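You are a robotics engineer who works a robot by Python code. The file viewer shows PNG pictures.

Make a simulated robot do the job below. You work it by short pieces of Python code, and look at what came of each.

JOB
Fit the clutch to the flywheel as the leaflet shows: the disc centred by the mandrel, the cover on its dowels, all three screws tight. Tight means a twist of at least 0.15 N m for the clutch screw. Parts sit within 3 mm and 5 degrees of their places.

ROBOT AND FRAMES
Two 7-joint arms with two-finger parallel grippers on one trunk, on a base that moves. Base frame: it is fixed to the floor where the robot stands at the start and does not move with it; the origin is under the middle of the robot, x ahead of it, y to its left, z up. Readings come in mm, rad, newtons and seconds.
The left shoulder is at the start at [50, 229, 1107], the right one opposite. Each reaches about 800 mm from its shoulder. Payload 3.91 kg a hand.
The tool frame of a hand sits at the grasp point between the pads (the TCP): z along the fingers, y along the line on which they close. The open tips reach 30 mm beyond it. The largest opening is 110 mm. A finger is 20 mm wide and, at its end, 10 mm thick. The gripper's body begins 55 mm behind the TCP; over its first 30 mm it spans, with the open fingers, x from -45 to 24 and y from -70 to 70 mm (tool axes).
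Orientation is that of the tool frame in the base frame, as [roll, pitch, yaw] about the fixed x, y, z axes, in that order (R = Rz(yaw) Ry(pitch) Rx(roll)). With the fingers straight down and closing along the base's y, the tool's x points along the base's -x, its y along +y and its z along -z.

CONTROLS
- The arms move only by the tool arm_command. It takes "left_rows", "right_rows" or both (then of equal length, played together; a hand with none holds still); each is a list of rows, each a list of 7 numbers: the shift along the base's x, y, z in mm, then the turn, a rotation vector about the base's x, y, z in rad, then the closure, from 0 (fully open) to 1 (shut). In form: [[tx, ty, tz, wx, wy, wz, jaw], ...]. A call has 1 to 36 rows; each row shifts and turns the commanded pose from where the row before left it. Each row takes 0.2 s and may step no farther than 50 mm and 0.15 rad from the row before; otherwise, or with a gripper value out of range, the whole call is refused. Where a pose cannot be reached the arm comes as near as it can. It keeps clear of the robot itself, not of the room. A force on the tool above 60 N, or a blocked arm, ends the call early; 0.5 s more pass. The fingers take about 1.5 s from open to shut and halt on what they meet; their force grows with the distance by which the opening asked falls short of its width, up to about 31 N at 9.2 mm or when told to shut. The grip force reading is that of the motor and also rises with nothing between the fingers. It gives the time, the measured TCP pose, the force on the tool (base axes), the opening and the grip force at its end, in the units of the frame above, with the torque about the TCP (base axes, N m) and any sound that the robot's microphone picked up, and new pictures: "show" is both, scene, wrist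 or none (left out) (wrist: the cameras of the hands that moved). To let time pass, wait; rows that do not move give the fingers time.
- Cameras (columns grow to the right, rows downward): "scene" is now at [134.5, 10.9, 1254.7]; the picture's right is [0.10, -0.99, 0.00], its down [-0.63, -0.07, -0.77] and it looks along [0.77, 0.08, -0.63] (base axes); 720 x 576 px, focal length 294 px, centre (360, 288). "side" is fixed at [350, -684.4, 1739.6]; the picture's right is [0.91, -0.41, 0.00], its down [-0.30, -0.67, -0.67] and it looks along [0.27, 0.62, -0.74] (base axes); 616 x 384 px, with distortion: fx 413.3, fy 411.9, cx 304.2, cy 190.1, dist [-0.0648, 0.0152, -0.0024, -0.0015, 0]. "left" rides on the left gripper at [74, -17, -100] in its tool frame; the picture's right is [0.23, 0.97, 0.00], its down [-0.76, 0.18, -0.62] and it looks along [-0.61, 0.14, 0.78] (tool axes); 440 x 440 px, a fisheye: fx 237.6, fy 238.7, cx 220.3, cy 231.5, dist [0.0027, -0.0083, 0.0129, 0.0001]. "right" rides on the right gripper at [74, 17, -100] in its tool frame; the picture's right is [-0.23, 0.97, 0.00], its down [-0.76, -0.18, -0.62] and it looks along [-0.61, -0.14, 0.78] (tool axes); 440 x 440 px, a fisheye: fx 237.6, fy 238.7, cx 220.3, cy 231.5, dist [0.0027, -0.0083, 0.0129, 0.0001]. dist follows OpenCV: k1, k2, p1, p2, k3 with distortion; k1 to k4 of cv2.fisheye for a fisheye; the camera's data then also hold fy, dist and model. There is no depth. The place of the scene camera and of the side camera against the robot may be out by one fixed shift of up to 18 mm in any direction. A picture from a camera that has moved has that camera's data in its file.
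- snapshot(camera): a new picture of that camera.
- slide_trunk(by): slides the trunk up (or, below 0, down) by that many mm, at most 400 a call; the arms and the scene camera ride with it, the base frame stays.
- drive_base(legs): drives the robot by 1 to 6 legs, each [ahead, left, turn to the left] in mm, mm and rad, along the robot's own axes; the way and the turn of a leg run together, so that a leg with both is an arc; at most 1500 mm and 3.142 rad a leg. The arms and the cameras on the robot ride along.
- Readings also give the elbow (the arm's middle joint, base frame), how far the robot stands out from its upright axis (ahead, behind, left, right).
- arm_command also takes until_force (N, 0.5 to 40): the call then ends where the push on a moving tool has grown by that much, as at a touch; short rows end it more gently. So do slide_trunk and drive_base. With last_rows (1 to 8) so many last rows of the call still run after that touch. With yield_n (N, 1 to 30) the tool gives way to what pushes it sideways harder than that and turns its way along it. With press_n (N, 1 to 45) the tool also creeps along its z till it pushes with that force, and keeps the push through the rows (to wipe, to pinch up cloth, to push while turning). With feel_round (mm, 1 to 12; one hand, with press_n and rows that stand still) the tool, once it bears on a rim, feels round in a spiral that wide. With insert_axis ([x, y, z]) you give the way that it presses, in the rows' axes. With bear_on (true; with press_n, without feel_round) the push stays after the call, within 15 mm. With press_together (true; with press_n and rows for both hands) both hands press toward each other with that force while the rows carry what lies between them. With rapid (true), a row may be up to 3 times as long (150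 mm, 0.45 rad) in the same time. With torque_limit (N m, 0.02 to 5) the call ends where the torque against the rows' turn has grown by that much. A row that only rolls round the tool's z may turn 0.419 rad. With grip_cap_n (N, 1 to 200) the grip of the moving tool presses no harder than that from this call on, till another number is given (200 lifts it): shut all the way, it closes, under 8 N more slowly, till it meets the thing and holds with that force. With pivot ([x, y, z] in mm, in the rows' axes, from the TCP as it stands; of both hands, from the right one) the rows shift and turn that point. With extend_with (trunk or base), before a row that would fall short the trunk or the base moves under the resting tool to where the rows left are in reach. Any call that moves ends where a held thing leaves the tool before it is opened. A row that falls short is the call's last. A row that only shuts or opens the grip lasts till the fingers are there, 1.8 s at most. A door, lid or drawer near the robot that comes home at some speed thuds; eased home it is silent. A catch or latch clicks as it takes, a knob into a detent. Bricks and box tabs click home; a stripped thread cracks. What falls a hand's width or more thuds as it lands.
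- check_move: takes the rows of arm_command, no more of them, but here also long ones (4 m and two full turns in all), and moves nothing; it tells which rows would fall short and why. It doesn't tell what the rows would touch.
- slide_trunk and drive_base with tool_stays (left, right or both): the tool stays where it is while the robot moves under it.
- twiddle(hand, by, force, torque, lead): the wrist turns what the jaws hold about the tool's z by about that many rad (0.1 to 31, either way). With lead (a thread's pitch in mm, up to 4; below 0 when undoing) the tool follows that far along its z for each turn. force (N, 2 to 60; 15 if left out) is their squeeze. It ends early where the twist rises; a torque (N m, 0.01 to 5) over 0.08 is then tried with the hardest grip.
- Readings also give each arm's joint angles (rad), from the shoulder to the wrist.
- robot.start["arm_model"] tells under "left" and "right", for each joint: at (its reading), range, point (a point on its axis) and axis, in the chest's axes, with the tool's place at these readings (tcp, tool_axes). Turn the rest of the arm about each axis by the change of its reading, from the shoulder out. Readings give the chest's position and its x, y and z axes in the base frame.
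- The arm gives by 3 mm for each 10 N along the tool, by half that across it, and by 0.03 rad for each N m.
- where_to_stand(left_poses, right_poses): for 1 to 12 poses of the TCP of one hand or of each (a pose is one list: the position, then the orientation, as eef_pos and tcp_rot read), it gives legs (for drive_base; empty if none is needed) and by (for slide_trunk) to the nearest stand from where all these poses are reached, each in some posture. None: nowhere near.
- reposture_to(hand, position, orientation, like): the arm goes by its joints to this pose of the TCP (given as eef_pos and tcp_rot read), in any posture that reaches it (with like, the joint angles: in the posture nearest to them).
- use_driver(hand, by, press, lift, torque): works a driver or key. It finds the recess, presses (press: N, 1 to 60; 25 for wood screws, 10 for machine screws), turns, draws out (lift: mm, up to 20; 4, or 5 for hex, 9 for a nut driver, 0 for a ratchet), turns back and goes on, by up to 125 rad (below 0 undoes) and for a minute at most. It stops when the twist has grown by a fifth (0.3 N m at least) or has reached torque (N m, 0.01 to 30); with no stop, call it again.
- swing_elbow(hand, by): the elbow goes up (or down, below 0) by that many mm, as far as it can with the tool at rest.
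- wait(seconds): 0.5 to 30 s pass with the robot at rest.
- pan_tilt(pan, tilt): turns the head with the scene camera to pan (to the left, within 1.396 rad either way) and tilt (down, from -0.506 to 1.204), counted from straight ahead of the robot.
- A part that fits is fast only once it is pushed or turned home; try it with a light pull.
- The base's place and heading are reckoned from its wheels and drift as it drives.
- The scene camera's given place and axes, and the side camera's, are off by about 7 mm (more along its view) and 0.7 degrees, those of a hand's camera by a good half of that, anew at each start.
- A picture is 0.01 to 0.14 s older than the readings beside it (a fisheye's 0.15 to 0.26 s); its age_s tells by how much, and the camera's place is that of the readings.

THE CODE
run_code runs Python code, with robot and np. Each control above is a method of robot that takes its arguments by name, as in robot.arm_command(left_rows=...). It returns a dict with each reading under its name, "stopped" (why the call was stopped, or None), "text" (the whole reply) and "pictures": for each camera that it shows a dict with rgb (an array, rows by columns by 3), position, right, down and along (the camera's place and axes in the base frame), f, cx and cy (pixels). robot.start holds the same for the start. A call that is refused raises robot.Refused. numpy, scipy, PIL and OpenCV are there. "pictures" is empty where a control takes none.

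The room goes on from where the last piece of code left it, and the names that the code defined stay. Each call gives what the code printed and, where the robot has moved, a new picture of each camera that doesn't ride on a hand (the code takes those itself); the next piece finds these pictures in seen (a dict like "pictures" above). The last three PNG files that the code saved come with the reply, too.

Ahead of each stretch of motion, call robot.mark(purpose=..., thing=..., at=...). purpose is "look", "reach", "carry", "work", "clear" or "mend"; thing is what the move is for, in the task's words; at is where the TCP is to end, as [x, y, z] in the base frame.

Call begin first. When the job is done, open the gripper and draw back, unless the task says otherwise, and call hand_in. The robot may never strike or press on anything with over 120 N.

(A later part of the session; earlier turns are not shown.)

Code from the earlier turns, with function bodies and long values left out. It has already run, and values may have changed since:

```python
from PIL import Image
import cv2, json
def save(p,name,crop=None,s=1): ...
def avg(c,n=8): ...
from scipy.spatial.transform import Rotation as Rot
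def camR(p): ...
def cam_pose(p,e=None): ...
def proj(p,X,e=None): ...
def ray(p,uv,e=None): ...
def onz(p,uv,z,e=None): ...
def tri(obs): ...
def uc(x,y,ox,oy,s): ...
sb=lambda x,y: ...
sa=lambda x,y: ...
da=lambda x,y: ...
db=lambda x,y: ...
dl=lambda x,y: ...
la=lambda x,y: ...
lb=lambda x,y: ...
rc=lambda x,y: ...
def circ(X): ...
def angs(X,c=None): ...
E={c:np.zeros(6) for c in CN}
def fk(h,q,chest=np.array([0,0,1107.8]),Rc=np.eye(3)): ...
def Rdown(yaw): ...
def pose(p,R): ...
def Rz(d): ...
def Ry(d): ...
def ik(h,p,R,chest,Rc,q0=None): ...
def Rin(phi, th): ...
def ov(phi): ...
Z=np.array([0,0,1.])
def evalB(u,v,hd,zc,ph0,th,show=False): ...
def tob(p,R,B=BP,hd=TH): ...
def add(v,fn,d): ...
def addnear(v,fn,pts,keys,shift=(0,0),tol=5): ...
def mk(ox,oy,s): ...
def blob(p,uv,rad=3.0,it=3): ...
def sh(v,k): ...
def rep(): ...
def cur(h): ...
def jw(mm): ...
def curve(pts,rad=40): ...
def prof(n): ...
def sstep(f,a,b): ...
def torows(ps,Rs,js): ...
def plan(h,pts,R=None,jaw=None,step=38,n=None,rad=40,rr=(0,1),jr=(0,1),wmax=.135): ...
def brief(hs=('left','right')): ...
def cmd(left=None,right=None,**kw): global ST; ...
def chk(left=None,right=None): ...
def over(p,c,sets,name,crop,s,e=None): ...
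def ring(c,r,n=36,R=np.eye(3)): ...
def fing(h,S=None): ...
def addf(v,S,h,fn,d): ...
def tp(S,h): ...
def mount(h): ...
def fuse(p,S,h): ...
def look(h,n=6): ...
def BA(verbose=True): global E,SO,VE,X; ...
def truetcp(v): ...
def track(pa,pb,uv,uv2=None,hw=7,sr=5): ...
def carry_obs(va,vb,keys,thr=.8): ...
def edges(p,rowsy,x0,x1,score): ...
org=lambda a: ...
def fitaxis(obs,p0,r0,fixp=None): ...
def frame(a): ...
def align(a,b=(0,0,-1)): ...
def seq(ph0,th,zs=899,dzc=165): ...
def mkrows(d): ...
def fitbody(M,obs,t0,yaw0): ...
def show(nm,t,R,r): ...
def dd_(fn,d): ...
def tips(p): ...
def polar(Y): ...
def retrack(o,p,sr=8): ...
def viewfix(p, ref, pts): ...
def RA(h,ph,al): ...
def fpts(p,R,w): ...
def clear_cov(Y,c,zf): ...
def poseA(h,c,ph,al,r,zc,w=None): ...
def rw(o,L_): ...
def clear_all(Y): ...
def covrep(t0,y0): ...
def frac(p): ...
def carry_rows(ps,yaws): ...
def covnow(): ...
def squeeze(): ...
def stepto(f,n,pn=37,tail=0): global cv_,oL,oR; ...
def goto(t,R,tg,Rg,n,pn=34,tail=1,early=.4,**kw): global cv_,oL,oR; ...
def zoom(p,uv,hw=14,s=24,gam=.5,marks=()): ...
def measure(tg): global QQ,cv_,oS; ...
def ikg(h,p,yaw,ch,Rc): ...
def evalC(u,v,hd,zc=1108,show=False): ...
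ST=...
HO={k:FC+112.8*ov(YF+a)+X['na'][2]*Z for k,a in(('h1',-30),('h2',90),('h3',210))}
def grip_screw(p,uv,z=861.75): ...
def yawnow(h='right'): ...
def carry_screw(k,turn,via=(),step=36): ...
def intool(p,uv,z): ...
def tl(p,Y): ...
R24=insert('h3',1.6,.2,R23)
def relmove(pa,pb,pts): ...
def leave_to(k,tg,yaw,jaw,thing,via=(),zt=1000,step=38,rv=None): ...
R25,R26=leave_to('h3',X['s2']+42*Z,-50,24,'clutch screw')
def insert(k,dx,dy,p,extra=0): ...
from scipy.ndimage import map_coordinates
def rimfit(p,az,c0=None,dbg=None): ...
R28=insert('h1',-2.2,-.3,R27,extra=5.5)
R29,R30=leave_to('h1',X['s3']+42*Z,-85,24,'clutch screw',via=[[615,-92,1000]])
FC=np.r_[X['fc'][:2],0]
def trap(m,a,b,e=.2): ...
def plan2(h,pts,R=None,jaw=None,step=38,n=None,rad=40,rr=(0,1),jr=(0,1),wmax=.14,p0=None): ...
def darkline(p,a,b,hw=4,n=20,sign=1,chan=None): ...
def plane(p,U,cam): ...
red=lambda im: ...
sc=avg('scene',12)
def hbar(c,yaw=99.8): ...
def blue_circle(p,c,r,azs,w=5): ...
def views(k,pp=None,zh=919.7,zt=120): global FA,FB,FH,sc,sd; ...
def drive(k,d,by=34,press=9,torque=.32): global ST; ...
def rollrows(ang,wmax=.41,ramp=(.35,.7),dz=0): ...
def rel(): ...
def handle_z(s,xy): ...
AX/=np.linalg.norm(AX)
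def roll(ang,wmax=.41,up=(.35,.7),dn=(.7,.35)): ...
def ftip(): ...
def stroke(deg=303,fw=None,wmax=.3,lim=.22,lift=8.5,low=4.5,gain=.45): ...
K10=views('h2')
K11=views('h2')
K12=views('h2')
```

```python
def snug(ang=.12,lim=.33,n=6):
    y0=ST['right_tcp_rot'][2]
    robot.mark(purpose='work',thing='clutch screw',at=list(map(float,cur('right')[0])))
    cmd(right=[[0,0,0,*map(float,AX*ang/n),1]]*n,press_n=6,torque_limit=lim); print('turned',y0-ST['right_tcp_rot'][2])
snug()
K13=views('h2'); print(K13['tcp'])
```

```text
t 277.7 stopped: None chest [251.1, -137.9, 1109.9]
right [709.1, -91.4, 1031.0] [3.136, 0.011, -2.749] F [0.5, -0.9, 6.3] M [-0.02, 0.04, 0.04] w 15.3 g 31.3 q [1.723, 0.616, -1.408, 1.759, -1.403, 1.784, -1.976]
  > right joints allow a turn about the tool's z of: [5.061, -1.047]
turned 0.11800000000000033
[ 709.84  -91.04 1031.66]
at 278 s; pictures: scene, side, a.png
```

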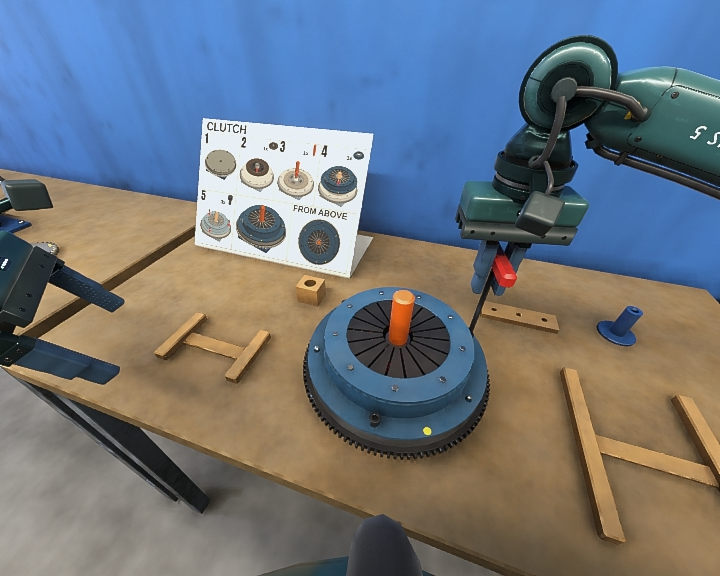

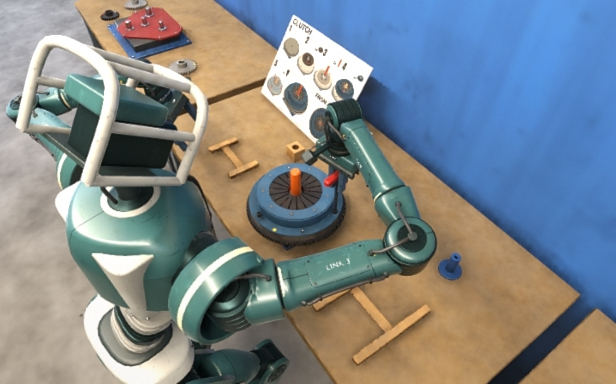

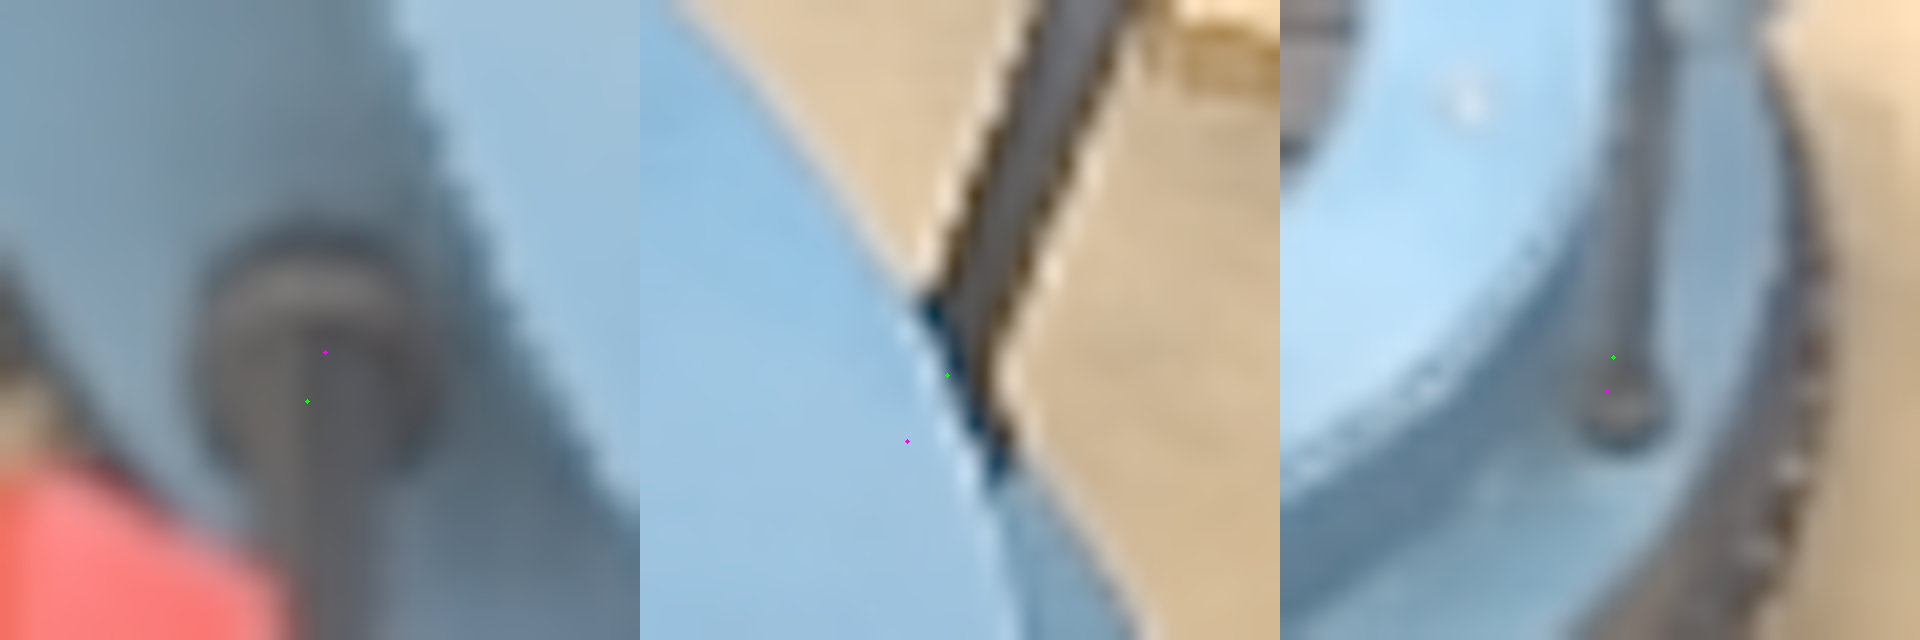

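```python
for i in range(4):
    snug(.06,.33,3)
    if ST['stopped'] or ST['right_wrist_torque'][2]>.2: break
K13=views('h2'); print(K13['tcp'])
```

```text
t 279.0 stopped: stopped in row 3 (right hand): the torque grew by the amount asked; the commanded pose is now the measured one chest [251.6, -137.8, 1109.7]
right [709.4, -91.7, 1031.0] [3.132, 0.007, -2.794] F [0.7, 1.2, 0.3] M [-0.03, 0.03, 0.12] w 15.3 g 31.4 q [1.723, 0.62, -1.408, 1.761, -1.401, 1.782, -1.934]
  > right joints allow a turn about the tool's z of: [5.061, -1.047]
  > stopped in row 3 (right hand): the torque grew by the amount asked; the commanded pose is now the measured one
turned 0.04499999999999993
[ 710.09  -91.42 1031.16]
at 279 s; pictures: scene, side, a.png
```

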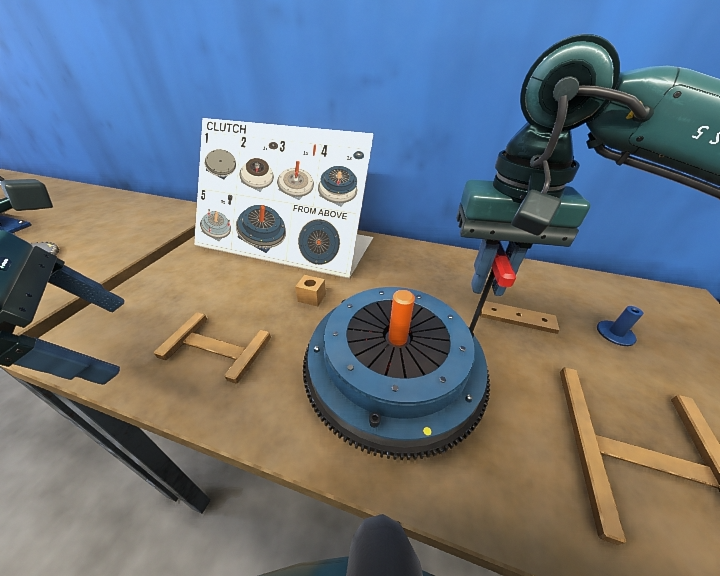

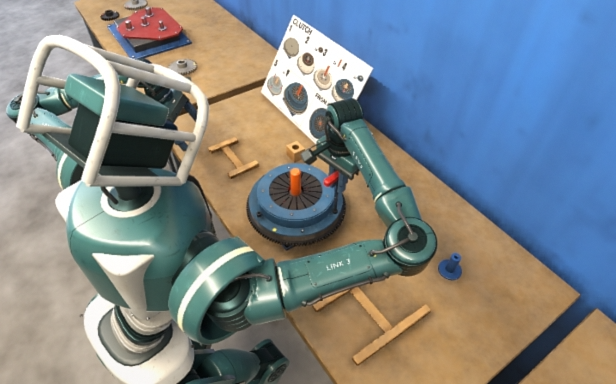

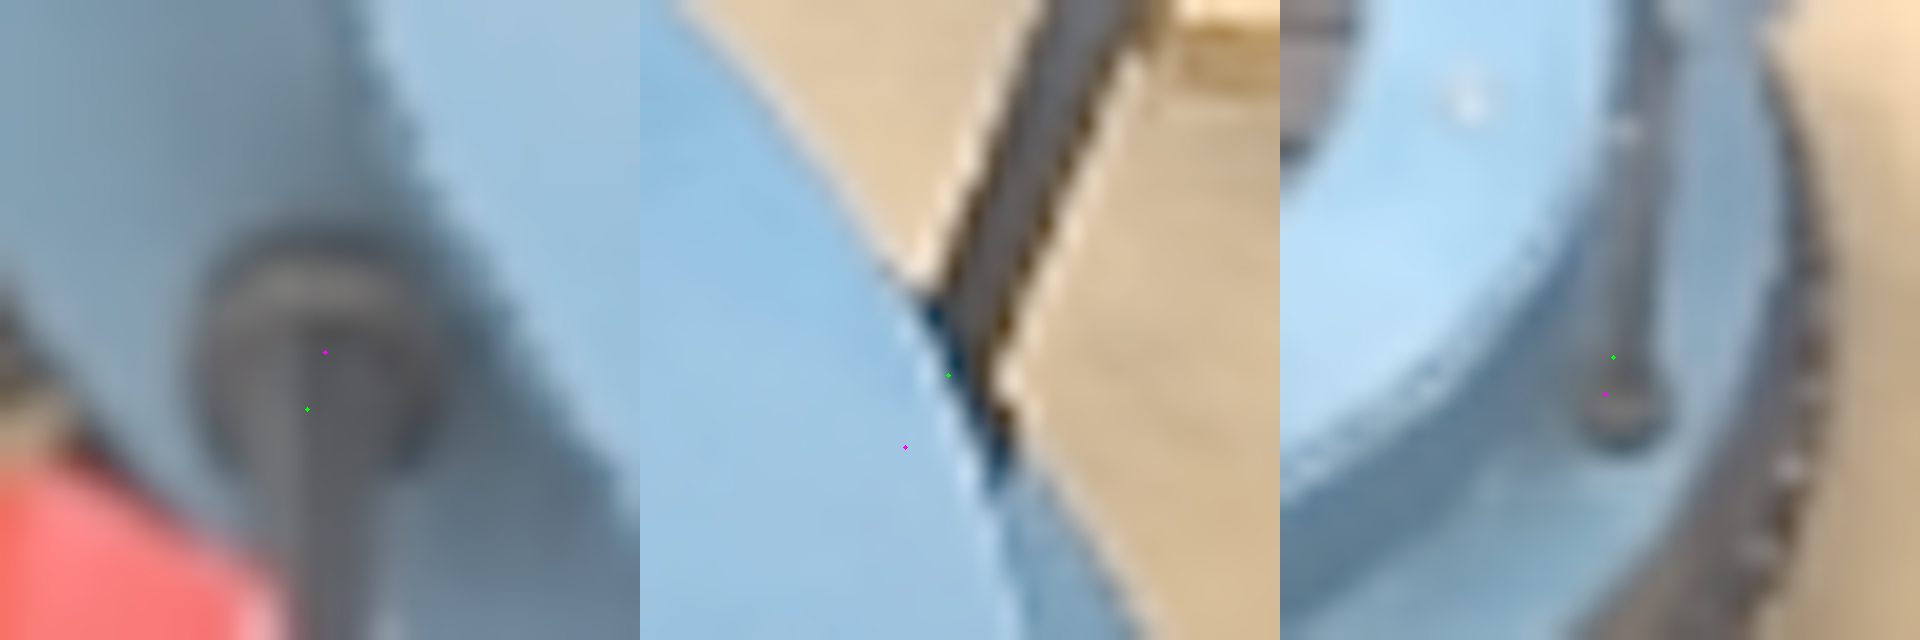

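```python
def to_screw(k,turn,zt=1049,dxy=(0,0)):
    p,R0=cur('right'); tg=np.r_[HO[k][:2]+dxy,zt]
    pre=[[0,0,1.5,0,0,.02,1],[0,0,4,0,0,.01,1],[0,0,6,0,0,0,1]]
    R1=Rot.from_rotvec([0,0,turn]).as_matrix()@R0; tilt=np.cross(R1[:,2],-Z)
    rows=plan2('right',[np.r_[p[:2],1088],np.r_[tg[:2],1088],tg],np.array([0,0,turn]),step=26,rad=22,rr=(.05,.95),p0=p+11.5*Z,wmax=.14)
    for r in rows: r[3]+=float(tilt[0]/len(rows))*.7; r[4]+=float(tilt[1]/len(rows))*.7
    rows=pre+rows; a=np.array(rows); P=p+np.cumsum(a[:,:3],0); print(len(rows),np.c_[np.linalg.norm(P[:,:2]-FC[:2],axis=1),P[:,2]-119.4].round(0).T)
    if 'every row' in chk(right=rows):
        robot.mark(purpose='carry',thing='hex key',at=list(map(float,tg)))
        cmd(right=rows)
    return views(k)
K14=to_screw('h1',1.3); print(K14['tcp'],Rot.from_matrix(K14['R']).as_euler('xyz')*1000)
```

```text
16 [[113. 113. 113. 113. 113. 105.  86.  69.  59.  58.  66.  82. 101. 113. 113. 113.]
 [913. 917. 923. 929. 945. 966. 969. 969. 969. 969. 969. 969. 968. 952. 936. 930.]]
check: every row is in reach
t 282.7 stopped: None chest [249.7, -138.9, 1110.2]
right [528.6, -23.4, 1049.2] [3.137, 0.012, -1.463] F [-0.1, 0.0, -1.2] M [-0.01, 0.01, 0.04] w 15.3 g 31.1 q [1.81, 0.271, -1.346, 2.004, -1.239, 1.719, -2.648]
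  > right joints allow a turn about the tool's z of: [6.283, -0.349]
[ 528.11  -23.15 1049.82] [ 3137.78    11.19 -1461.37]
at 283 s; pictures: scene, side, a.png
```

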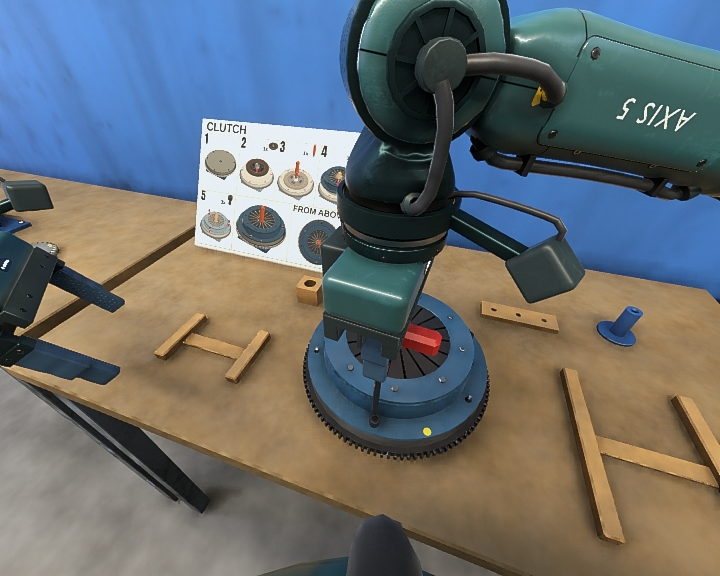

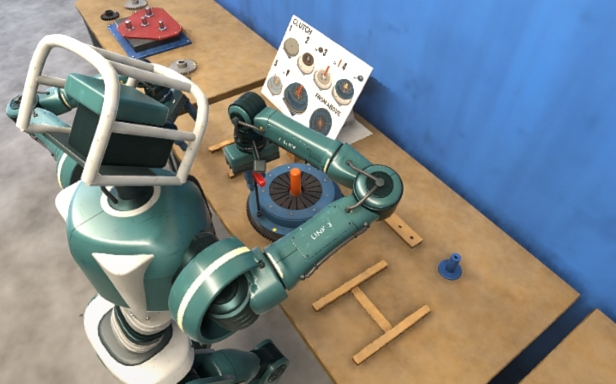

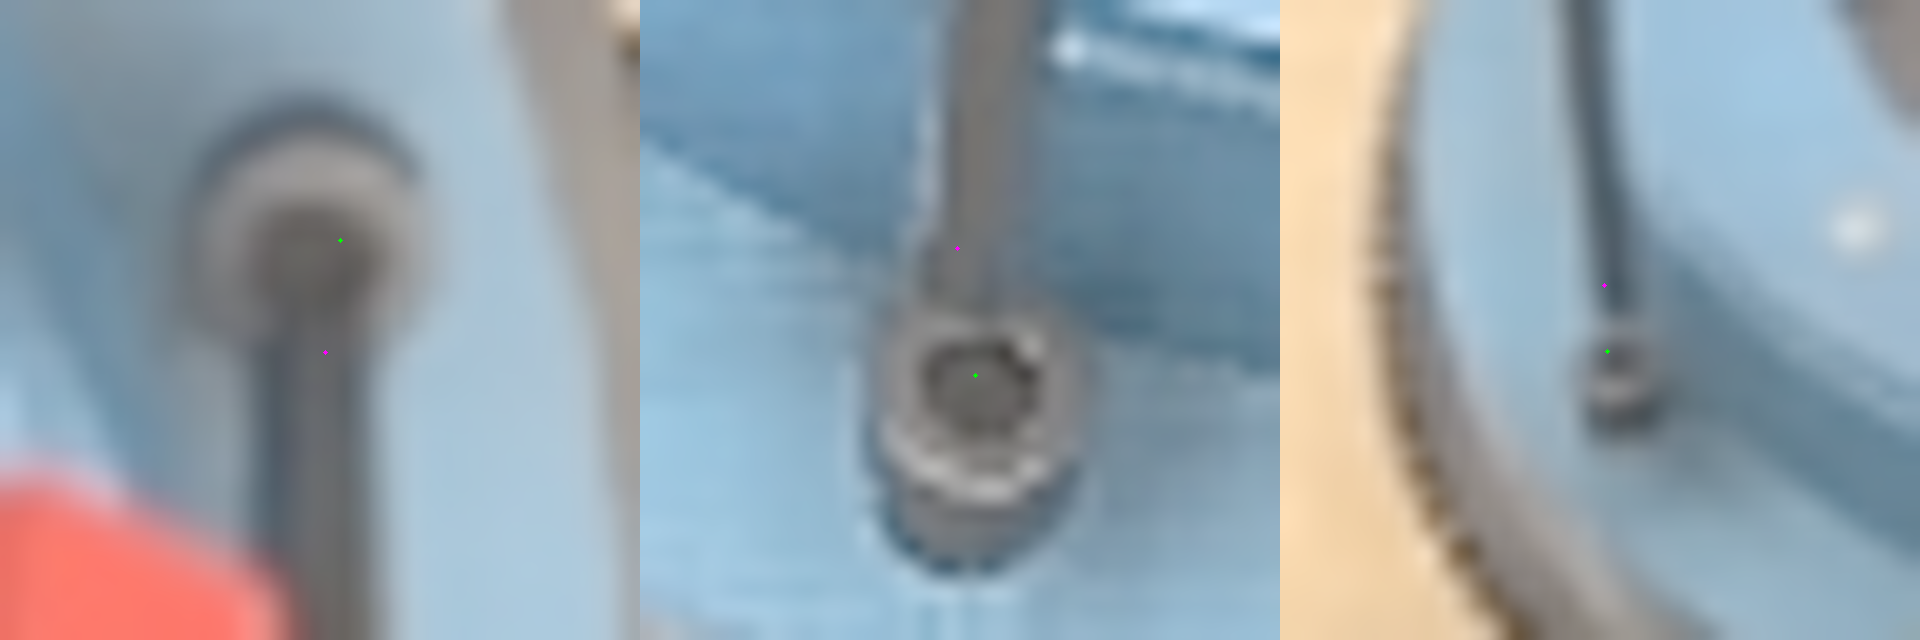

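```python
def stretch(p,uv,hw,s,lo=2,hi=98,marks=()):
    x0,y0=int(uv[0])-hw,int(uv[1])-hw; a=p['rgb'][y0:y0+2*hw,x0:x0+2*hw].astype(np.float32)
    l,h=np.percentile(a,[lo,hi]); a=cv2.resize(a,None,fx=s,fy=s,interpolation=cv2.INTER_CUBIC); a=(np.clip((a-l)/(h-l),0,1)*255).astype(np.uint8)
    for m in marks:
        for u in (np.atleast_2d(m)-[x0,y0])*s: cv2.circle(a,(int(u[0]),int(u[1])),2,(0,255,0),-1)
    return a
pp=K14
T,r=tri([(pp,FH(310,355),E['right']),(sc,FA(972,268),E['scene'])]); H,r2=tri([(pp,FH(311,248),E['right']),(sc,FA(980,391),E['scene'])])
print(T,r,H,r2,H-T, pp['R'].T@(T-pp['tcp']),pp['R'].T@(H-pp['tcp']))
Image.fromarray(np.hstack([stretch(pp,(220,150),12,32,0,55,[proj(pp,ring(T,3,12),E['right']),proj(pp,ring(H,6.5,18),E['right'])]),stretch(sc,FA(975,330),12,32,0,55,[proj(sc,ring(T,3,12),E['scene']),proj(sc,ring(H,6.5,18),E['scene'])])])).save('b.png')
```

```text
[528.06 -22.05 928.31] [0.79 0.79] [527.75 -23.37 915.95] [0.73 0.73] [ -0.31  -1.31 -12.36] [  0.26  -0.53 121.51] [  1.67  -0.12 133.86]
at 283 s; pictures: b.png
```

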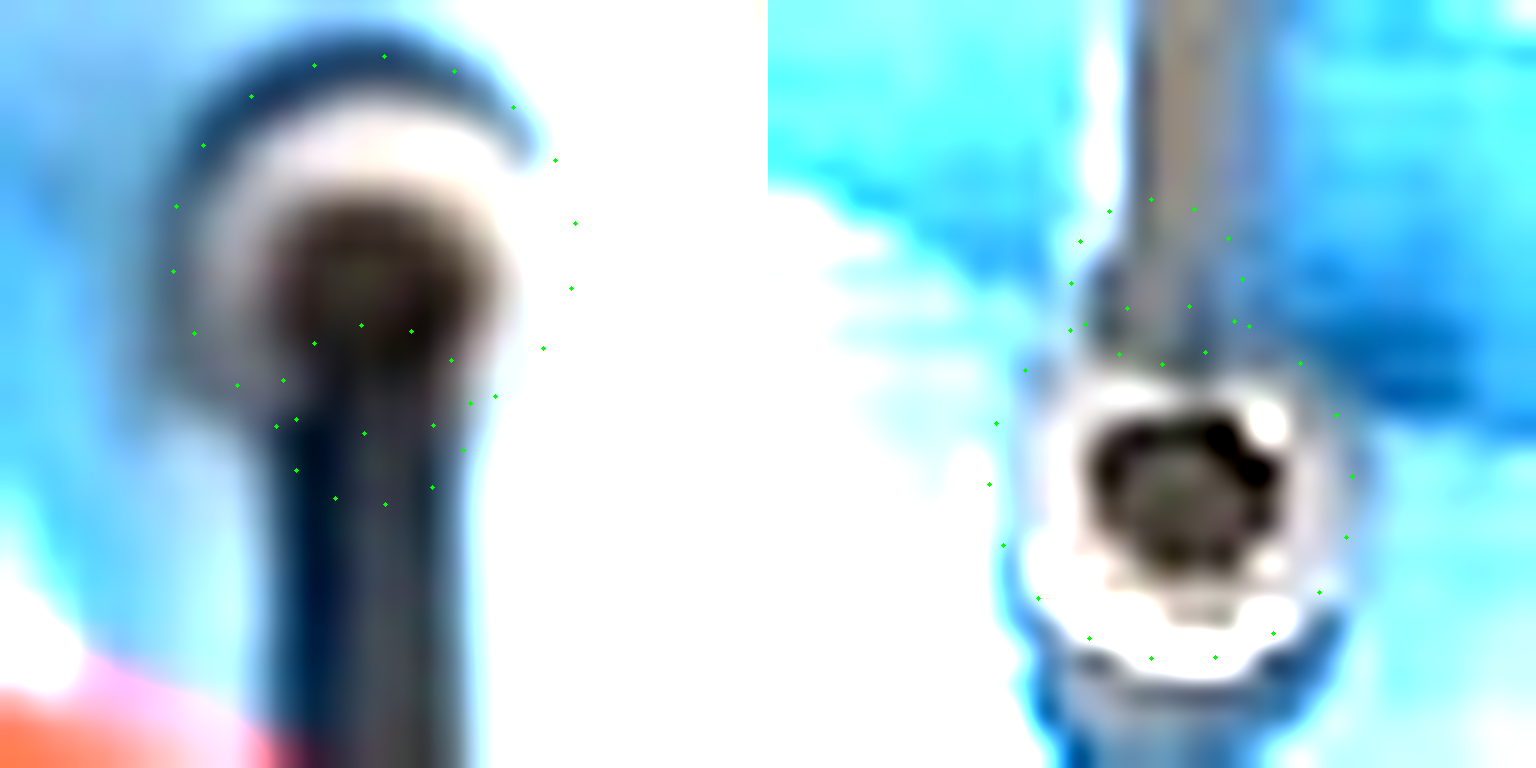

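```python
cands=[]
for nm,v in list(globals().items()):
    vs=[(nm,v)] if isinstance(v,dict) else [(nm+str(i),x) for i,x in enumerate(v)] if isinstance(v,(tuple,list)) and len(v)<10 else []
    for n_,x in vs:
        if isinstance(x,dict) and 'tcp' in x and 'rgb' in x:
            for k in HO:
                if np.linalg.norm(x['tcp'][:2]-HO[k][:2])<6 and x['tcp'][2]<965: cands.append((k,n_,x)); print(k,n_,x['tcp'])
def ortho(p,c,cam='right',hw=9,s=30):
    g=(np.arange(2*hw*s)+.5)/s-hw; xx,yy=np.meshgrid(g,-g); P=np.c_[c[0]+xx.ravel(),c[1]+yy.ravel(),np.full(xx.size,c[2])]
    uv=proj(p,P,E[cam]); a=map_coordinates(p['rgb'].astype(float).mean(2),[uv[:,1]-.5,uv[:,0]-.5],order=3).reshape(xx.shape)
    m=xx**2+yy**2<36; l,h=a[m].min(),np.percentile(a[m],90); return (np.clip((a-l)/(h-l),0,1)*255).astype(np.uint8)
Image.fromarray(np.hstack([ortho(x,x['tcp']-21.7*Z,s=16) for k,n_,x in cands]+[ortho(sc,onz(sc,FA(980,391),919.7,E['scene'])[0],'scene',s=16),ortho(K14,onz(K14,FH(311,262),919.7,E['right'])[0],s=16)])).save('b.png')
```

```text
h2 q [711.24 -90.48 941.54]
h2 P3 [713.21 -91.93 956.71]
h3 R23 [675.39 101.72 956.21]
h3 R23b [675.39 101.72 956.21]
h3 R24 [675.86 102.77 942.83]
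h3 R25 [675.73 103.7  942.44]
h1 R27 [523.49 -24.43 960.45]
h1 R28 [527.44 -25.08 940.91]
h1 R29 [527.38 -25.12 940.82]
h2 Q3 [709.93 -91.62 942.36]
at 283 s; pictures: none, as the robot has not moved
```

```python
Image.fromarray(np.hstack([ortho(x,x['tcp']-21.7*Z,s=24) for x in(R29,R25)]+[ortho(sc,onz(sc,FA(980,391),919.7,E['scene'])[0],'scene',s=24),ortho(K14,onz(K14,FH(311,262),919.7,E['right'])[0],s=24)])).convert('RGB').save('c.png')
def hexang(p,c,cam='right'):
    im=p['rgb'].astype(float).mean(2); c=c.copy(); A=np.radians(np.arange(0,360,5)); rr=np.linspace(0,5.2,53)
    for it in range(4):
        rs=[]
        for a in A:
            uv=proj(p,c+rr[:,None]*[np.cos(a),np.sin(a),0],E[cam]); v=map_coordinates(im,[uv[:,1]-.5,uv[:,0]-.5],order=3); g=np.clip(np.gradient(v),0,None)[18:]**2; rs.append(g@rr[18:]/g.sum())
        rs=np.array(rs); c[:2]+=2*np.array([np.mean(rs*np.cos(A)),np.mean(rs*np.sin(A))])
    z=np.mean(rs*np.exp(6j*A))*2; return c,rs.mean(),abs(z),np.degrees(np.angle(z))/6%60
for x in(R28,R29,R24,R25): print(hexang(x,x['tcp']-21.7*Z))
print('key x dir',np.degrees(ST['right_tcp_rot'][2])%60)
```

```text
(array([529.47, -24.51, 919.21]), np.float64(3.6406536317343576), np.float64(0.24679013687785661), np.float64(0.7181030712099976))
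(array([529.19, -25.18, 919.12]), np.float64(3.258819881301826), np.float64(0.05932606671163998), np.float64(15.727559373701242))
(array([675.4 , 101.21, 921.13]), np.float64(3.4721941974579495), np.float64(0.13135054381855518), np.float64(41.3686325041096))
(array([675.65, 100.98, 920.74]), np.float64(3.4536996685830825), np.float64(0.06146612356708852), np.float64(15.211613129049988))
key x dir 36.176274572360555
at 283 s; pictures: c.png
```

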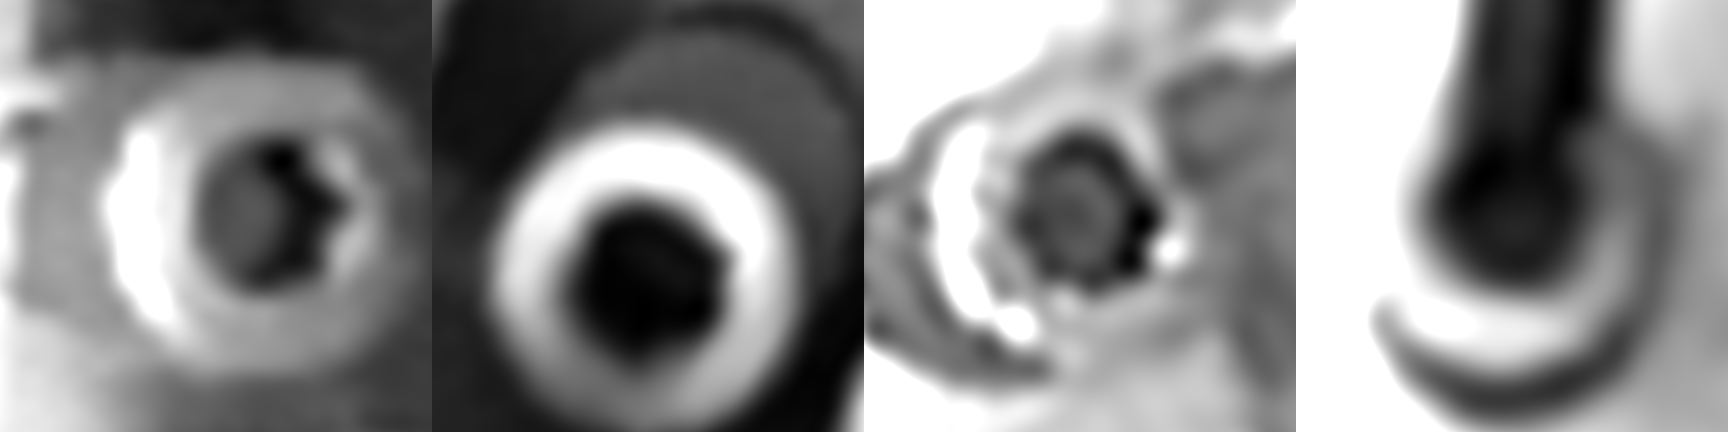

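```python
def enter(dxy,gap,deg):
    p,_=cur('right'); r0=rel()
    ws=(.2,.3,.3,.2) if abs(deg)<28 else (.13,.22,.23,.22,.2)
    rows=[[float(dxy[0]*a),float(dxy[1]*a),float(-(gap-3)*a),0,0,float(np.radians(deg)*a),1] for a in ws]+[[0,0,-1.5,0,0,0,1]]*8
    robot.mark(purpose='work',thing='clutch screw',at=list(map(float,p-(gap+4)*Z)))
    cmd(right=rows,until_force=4); print('moved',rel()-r0)
enter((-.3,-.9),10.8,-35)
K15=views('h1'); print(K15['tcp'])
```

```text
t 284.8 stopped: stopped in row 8 (right hand): the force on the tool changed by as much as was asked; the commanded pose now lies on the row's line, as far along as the tool got chest [249.6, -138.9, 1110.1]
right [528.0, -25.6, 1040.5] [3.139, 0.01, -2.072] F [0.2, -0.2, 0.6] M [-0.06, 0.03, -0.01] w 15.3 g 31.5 q [1.864, 0.283, -1.421, 2.021, -1.223, 1.646, -2.047]
  > right joints allow a turn about the tool's z of: [5.934, -1.047]
  > stopped in row 8 (right hand): the force on the tool changed by as much as was asked; the commanded pose now lies on the row's line, as far along as the tool got
moved [-0.5 -2.2 -8.6]
[ 527.59  -25.17 1040.95]
at 285 s; pictures: scene, side, a.png
```

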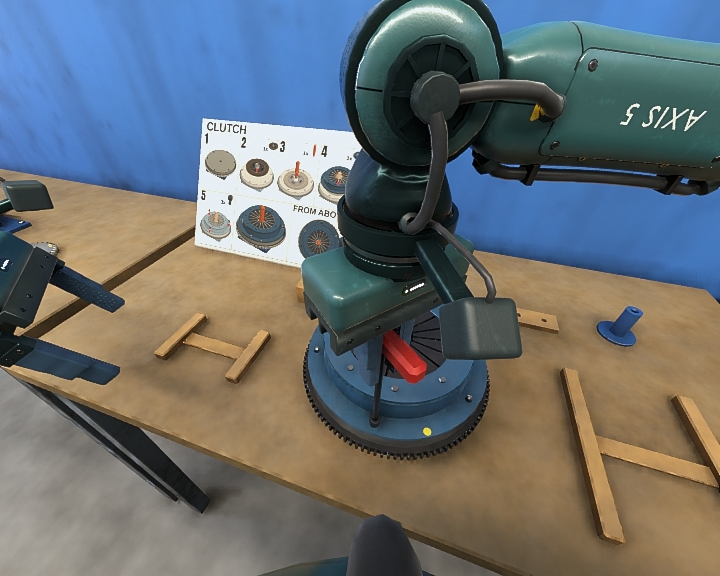

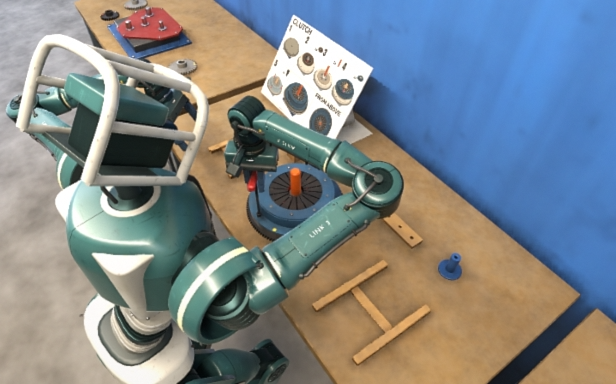

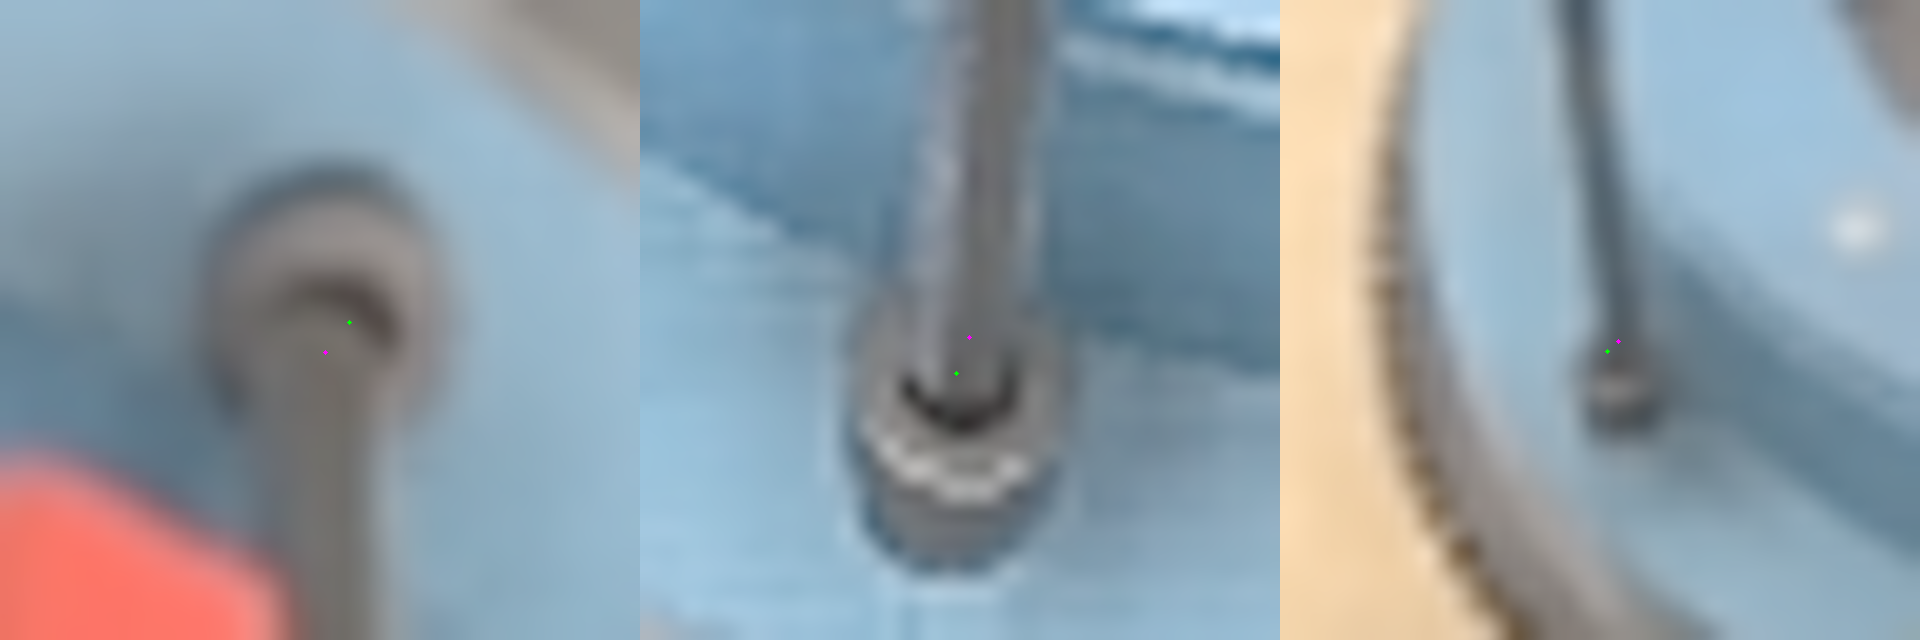

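```python
pp=K15
T,r=tri([(pp,FH(312,357),E['right']),(sc,FA(965,360),E['scene'])]); H,r2=tri([(pp,FH(328,327),E['right']),(sc,FA(961,388),E['scene'])]); print(H-T)
for g in(0,1,2):
    print(g,onz(pp,FH(328,327),919.7,E['right'])-onz(pp,FH(312,357),919.7+g,E['right']),onz(sc,FA(961,388),919.7,E['scene'])-onz(sc,FA(965,360),919.7+g,E['scene']))
Image.fromarray(np.hstack([stretch(pp,(220,150),10,40,0,70),stretch(sc,FA(965,370),10,40,0,75)])).save('b.png')
```

```text
[-1.66 -0.6   0.04]
0 [[-1.65 -0.65  0.  ]] [[-1.57 -0.51  0.  ]]
1 [[-1.41 -0.37 -1.  ]] [[-1.09 -0.33 -1.  ]]
2 [[-1.17 -0.1  -2.  ]] [[-0.61 -0.15 -2.  ]]
at 285 s; pictures: b.png
```

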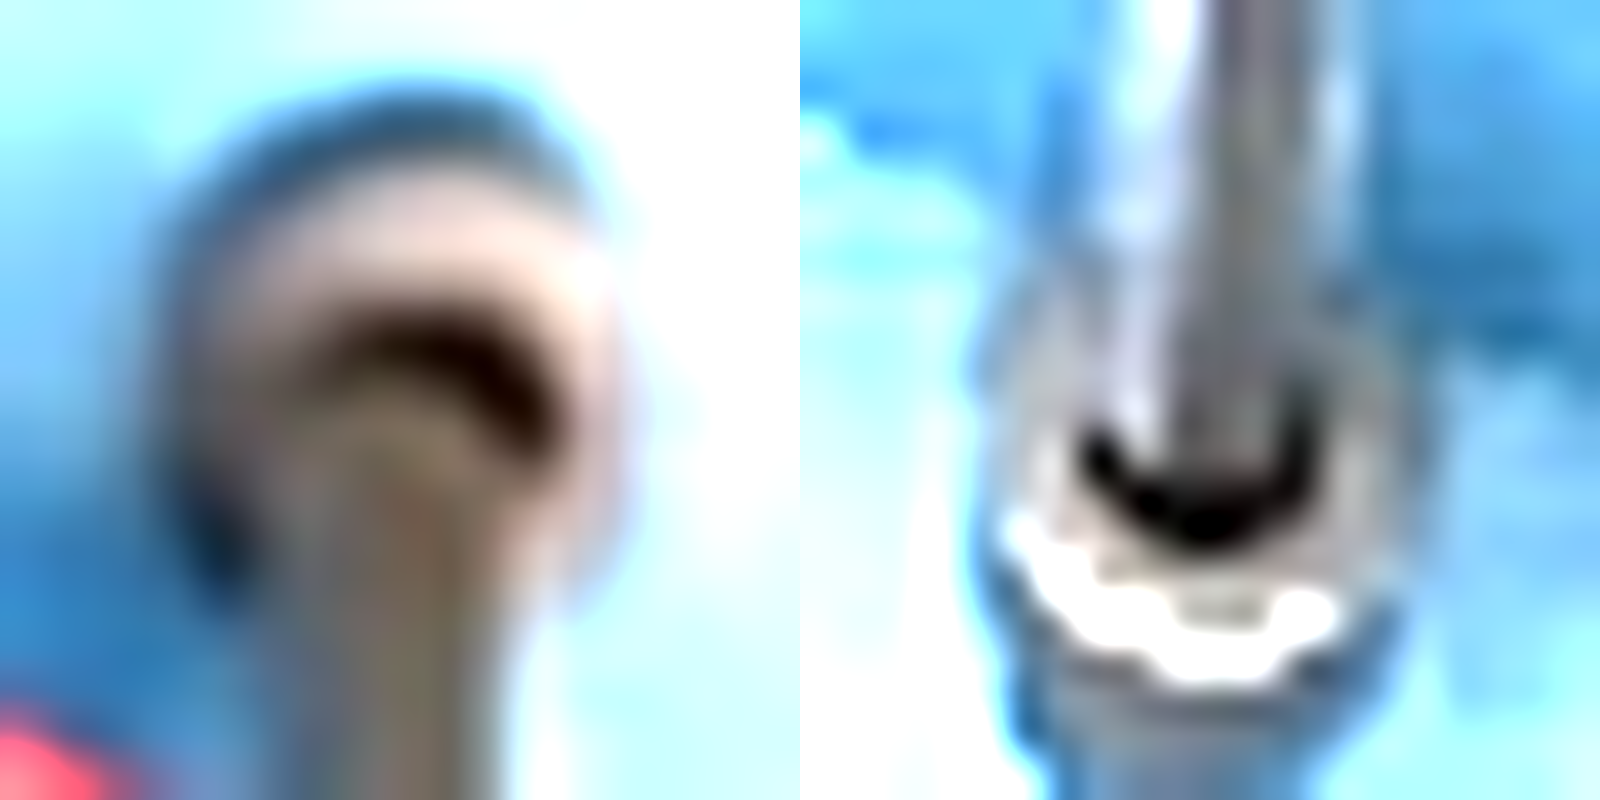

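```python
def nudge(dx,dy):
    p,_=cur('right'); r0=rel()
    robot.mark(purpose='work',thing='clutch screw',at=list(map(float,p+[dx,dy,-4])))
    cmd(right=[[dx,dy,.3,0,0,0,1],[0,0,-.3,0,0,0,1]]+[[0,0,-1.2,0,0,0,1]]*7,until_force=4); print('moved',rel()-r0)
nudge(-1.55,-.5)
K16=views('h1'); print(K16['tcp'])
```

```text
t 286.4 stopped: stopped in row 6 (right hand): the force on the tool changed by as much as was asked; the commanded pose now lies on the row's line, as far along as the tool got chest [249.6, -138.9, 1110.1]
right [524.7, -25.0, 1039.3] [3.141, 0.011, -2.072] F [0.1, 0.3, 0.1] M [0.01, -0.03, 0.0] w 15.3 g 31.2 q [1.862, 0.283, -1.421, 2.028, -1.227, 1.644, -2.044]
  > right joints allow a turn about the tool's z of: [5.934, -1.047]
  > stopped in row 6 (right hand): the force on the tool changed by as much as was asked; the commanded pose now lies on the row's line, as far along as the tool got
moved [-3.3  0.6 -1.2]
[ 525.07  -25.32 1039.71]
at 286 s; pictures: scene, side, a.png
```

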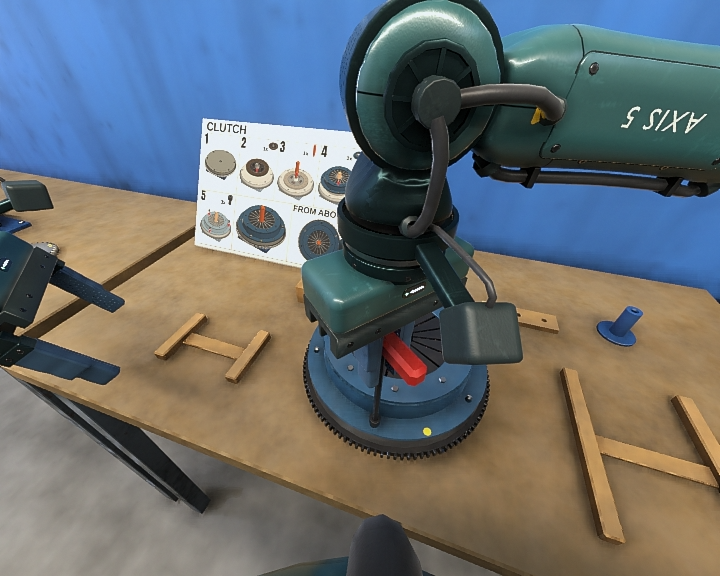

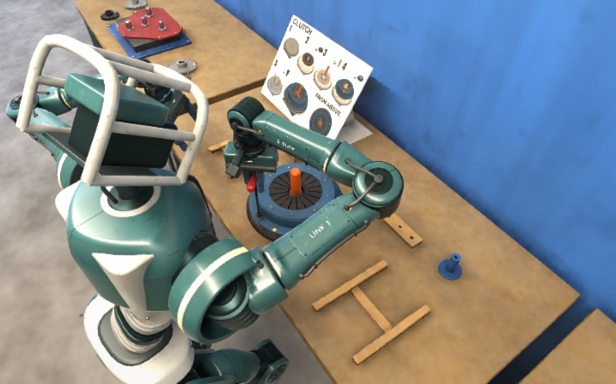

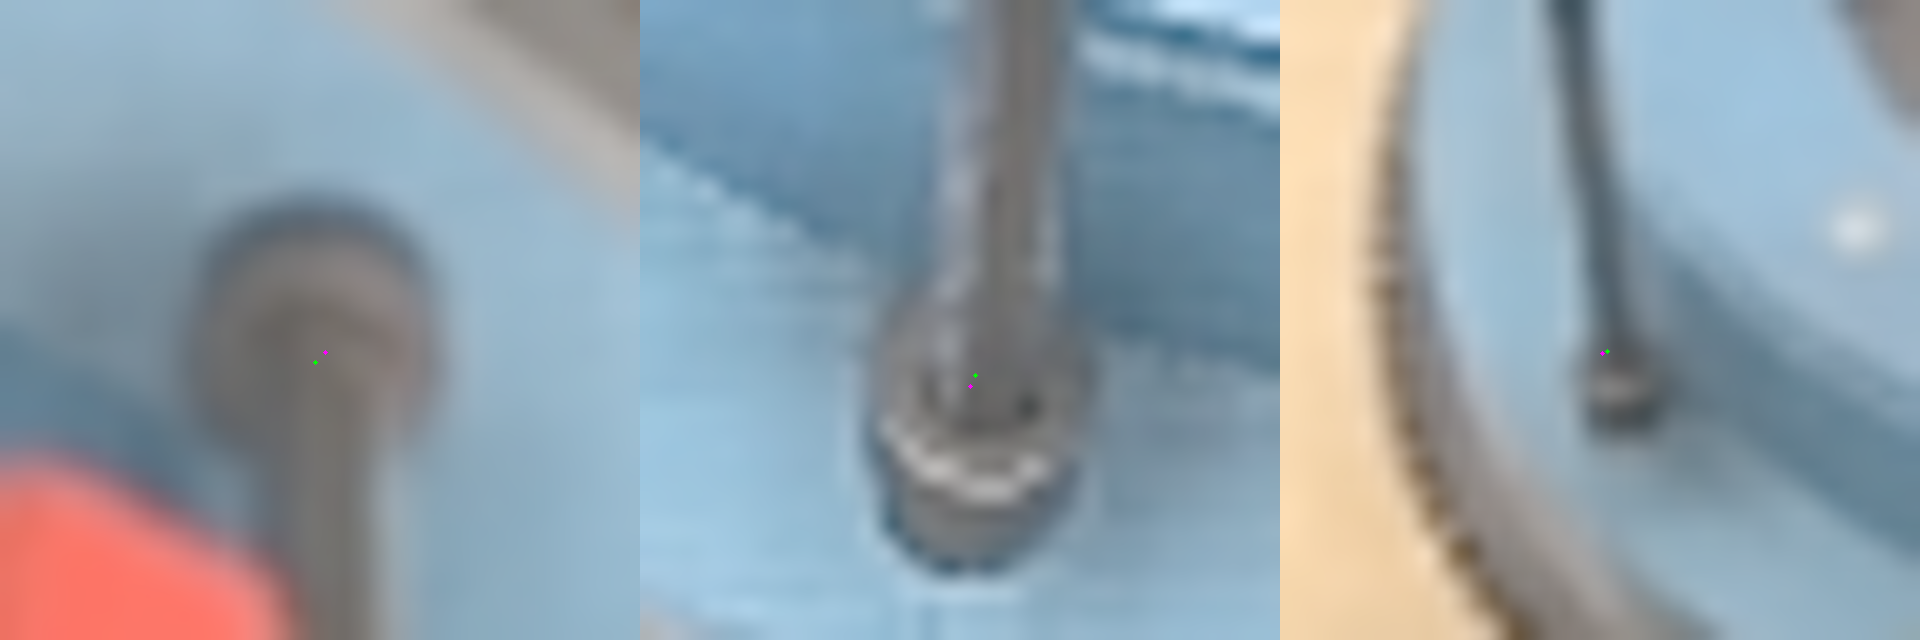

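```python
AX=K16['R'][:,2].copy(); print(AX*1000); r0=rel()
robot.mark(purpose='work',thing='clutch screw',at=list(map(float,cur('right')[0]-4*Z)))
cmd(right=roll(np.radians(262),.3,up=(.2,.3,.35,.35,.35,.35,.4,.4,.5,.7)),press_n=5,torque_limit=.22); print(rel()-r0)
K17=views('h1'); print(K17['tcp'])
```

```text
[   4.5     9.63 -999.94]
t 291.4 stopped: None chest [249.6, -138.9, 1110.1]
right [526.7, -24.2, 1038.8] [-3.134, -0.003, -0.371] F [1.0, 0.6, 2.7] M [0.04, -0.13, -0.01] w 15.3 g 31.2 q [2.438, 0.213, -1.95, 2.026, -0.819, 1.145, 2.238]
  > right joints allow a turn about the tool's z of: [1.396, -5.585]
[ 2.   0.8 -0.5]
[ 526.48  -24.35 1039.41]
at 291 s; pictures: scene, side, a.png
```

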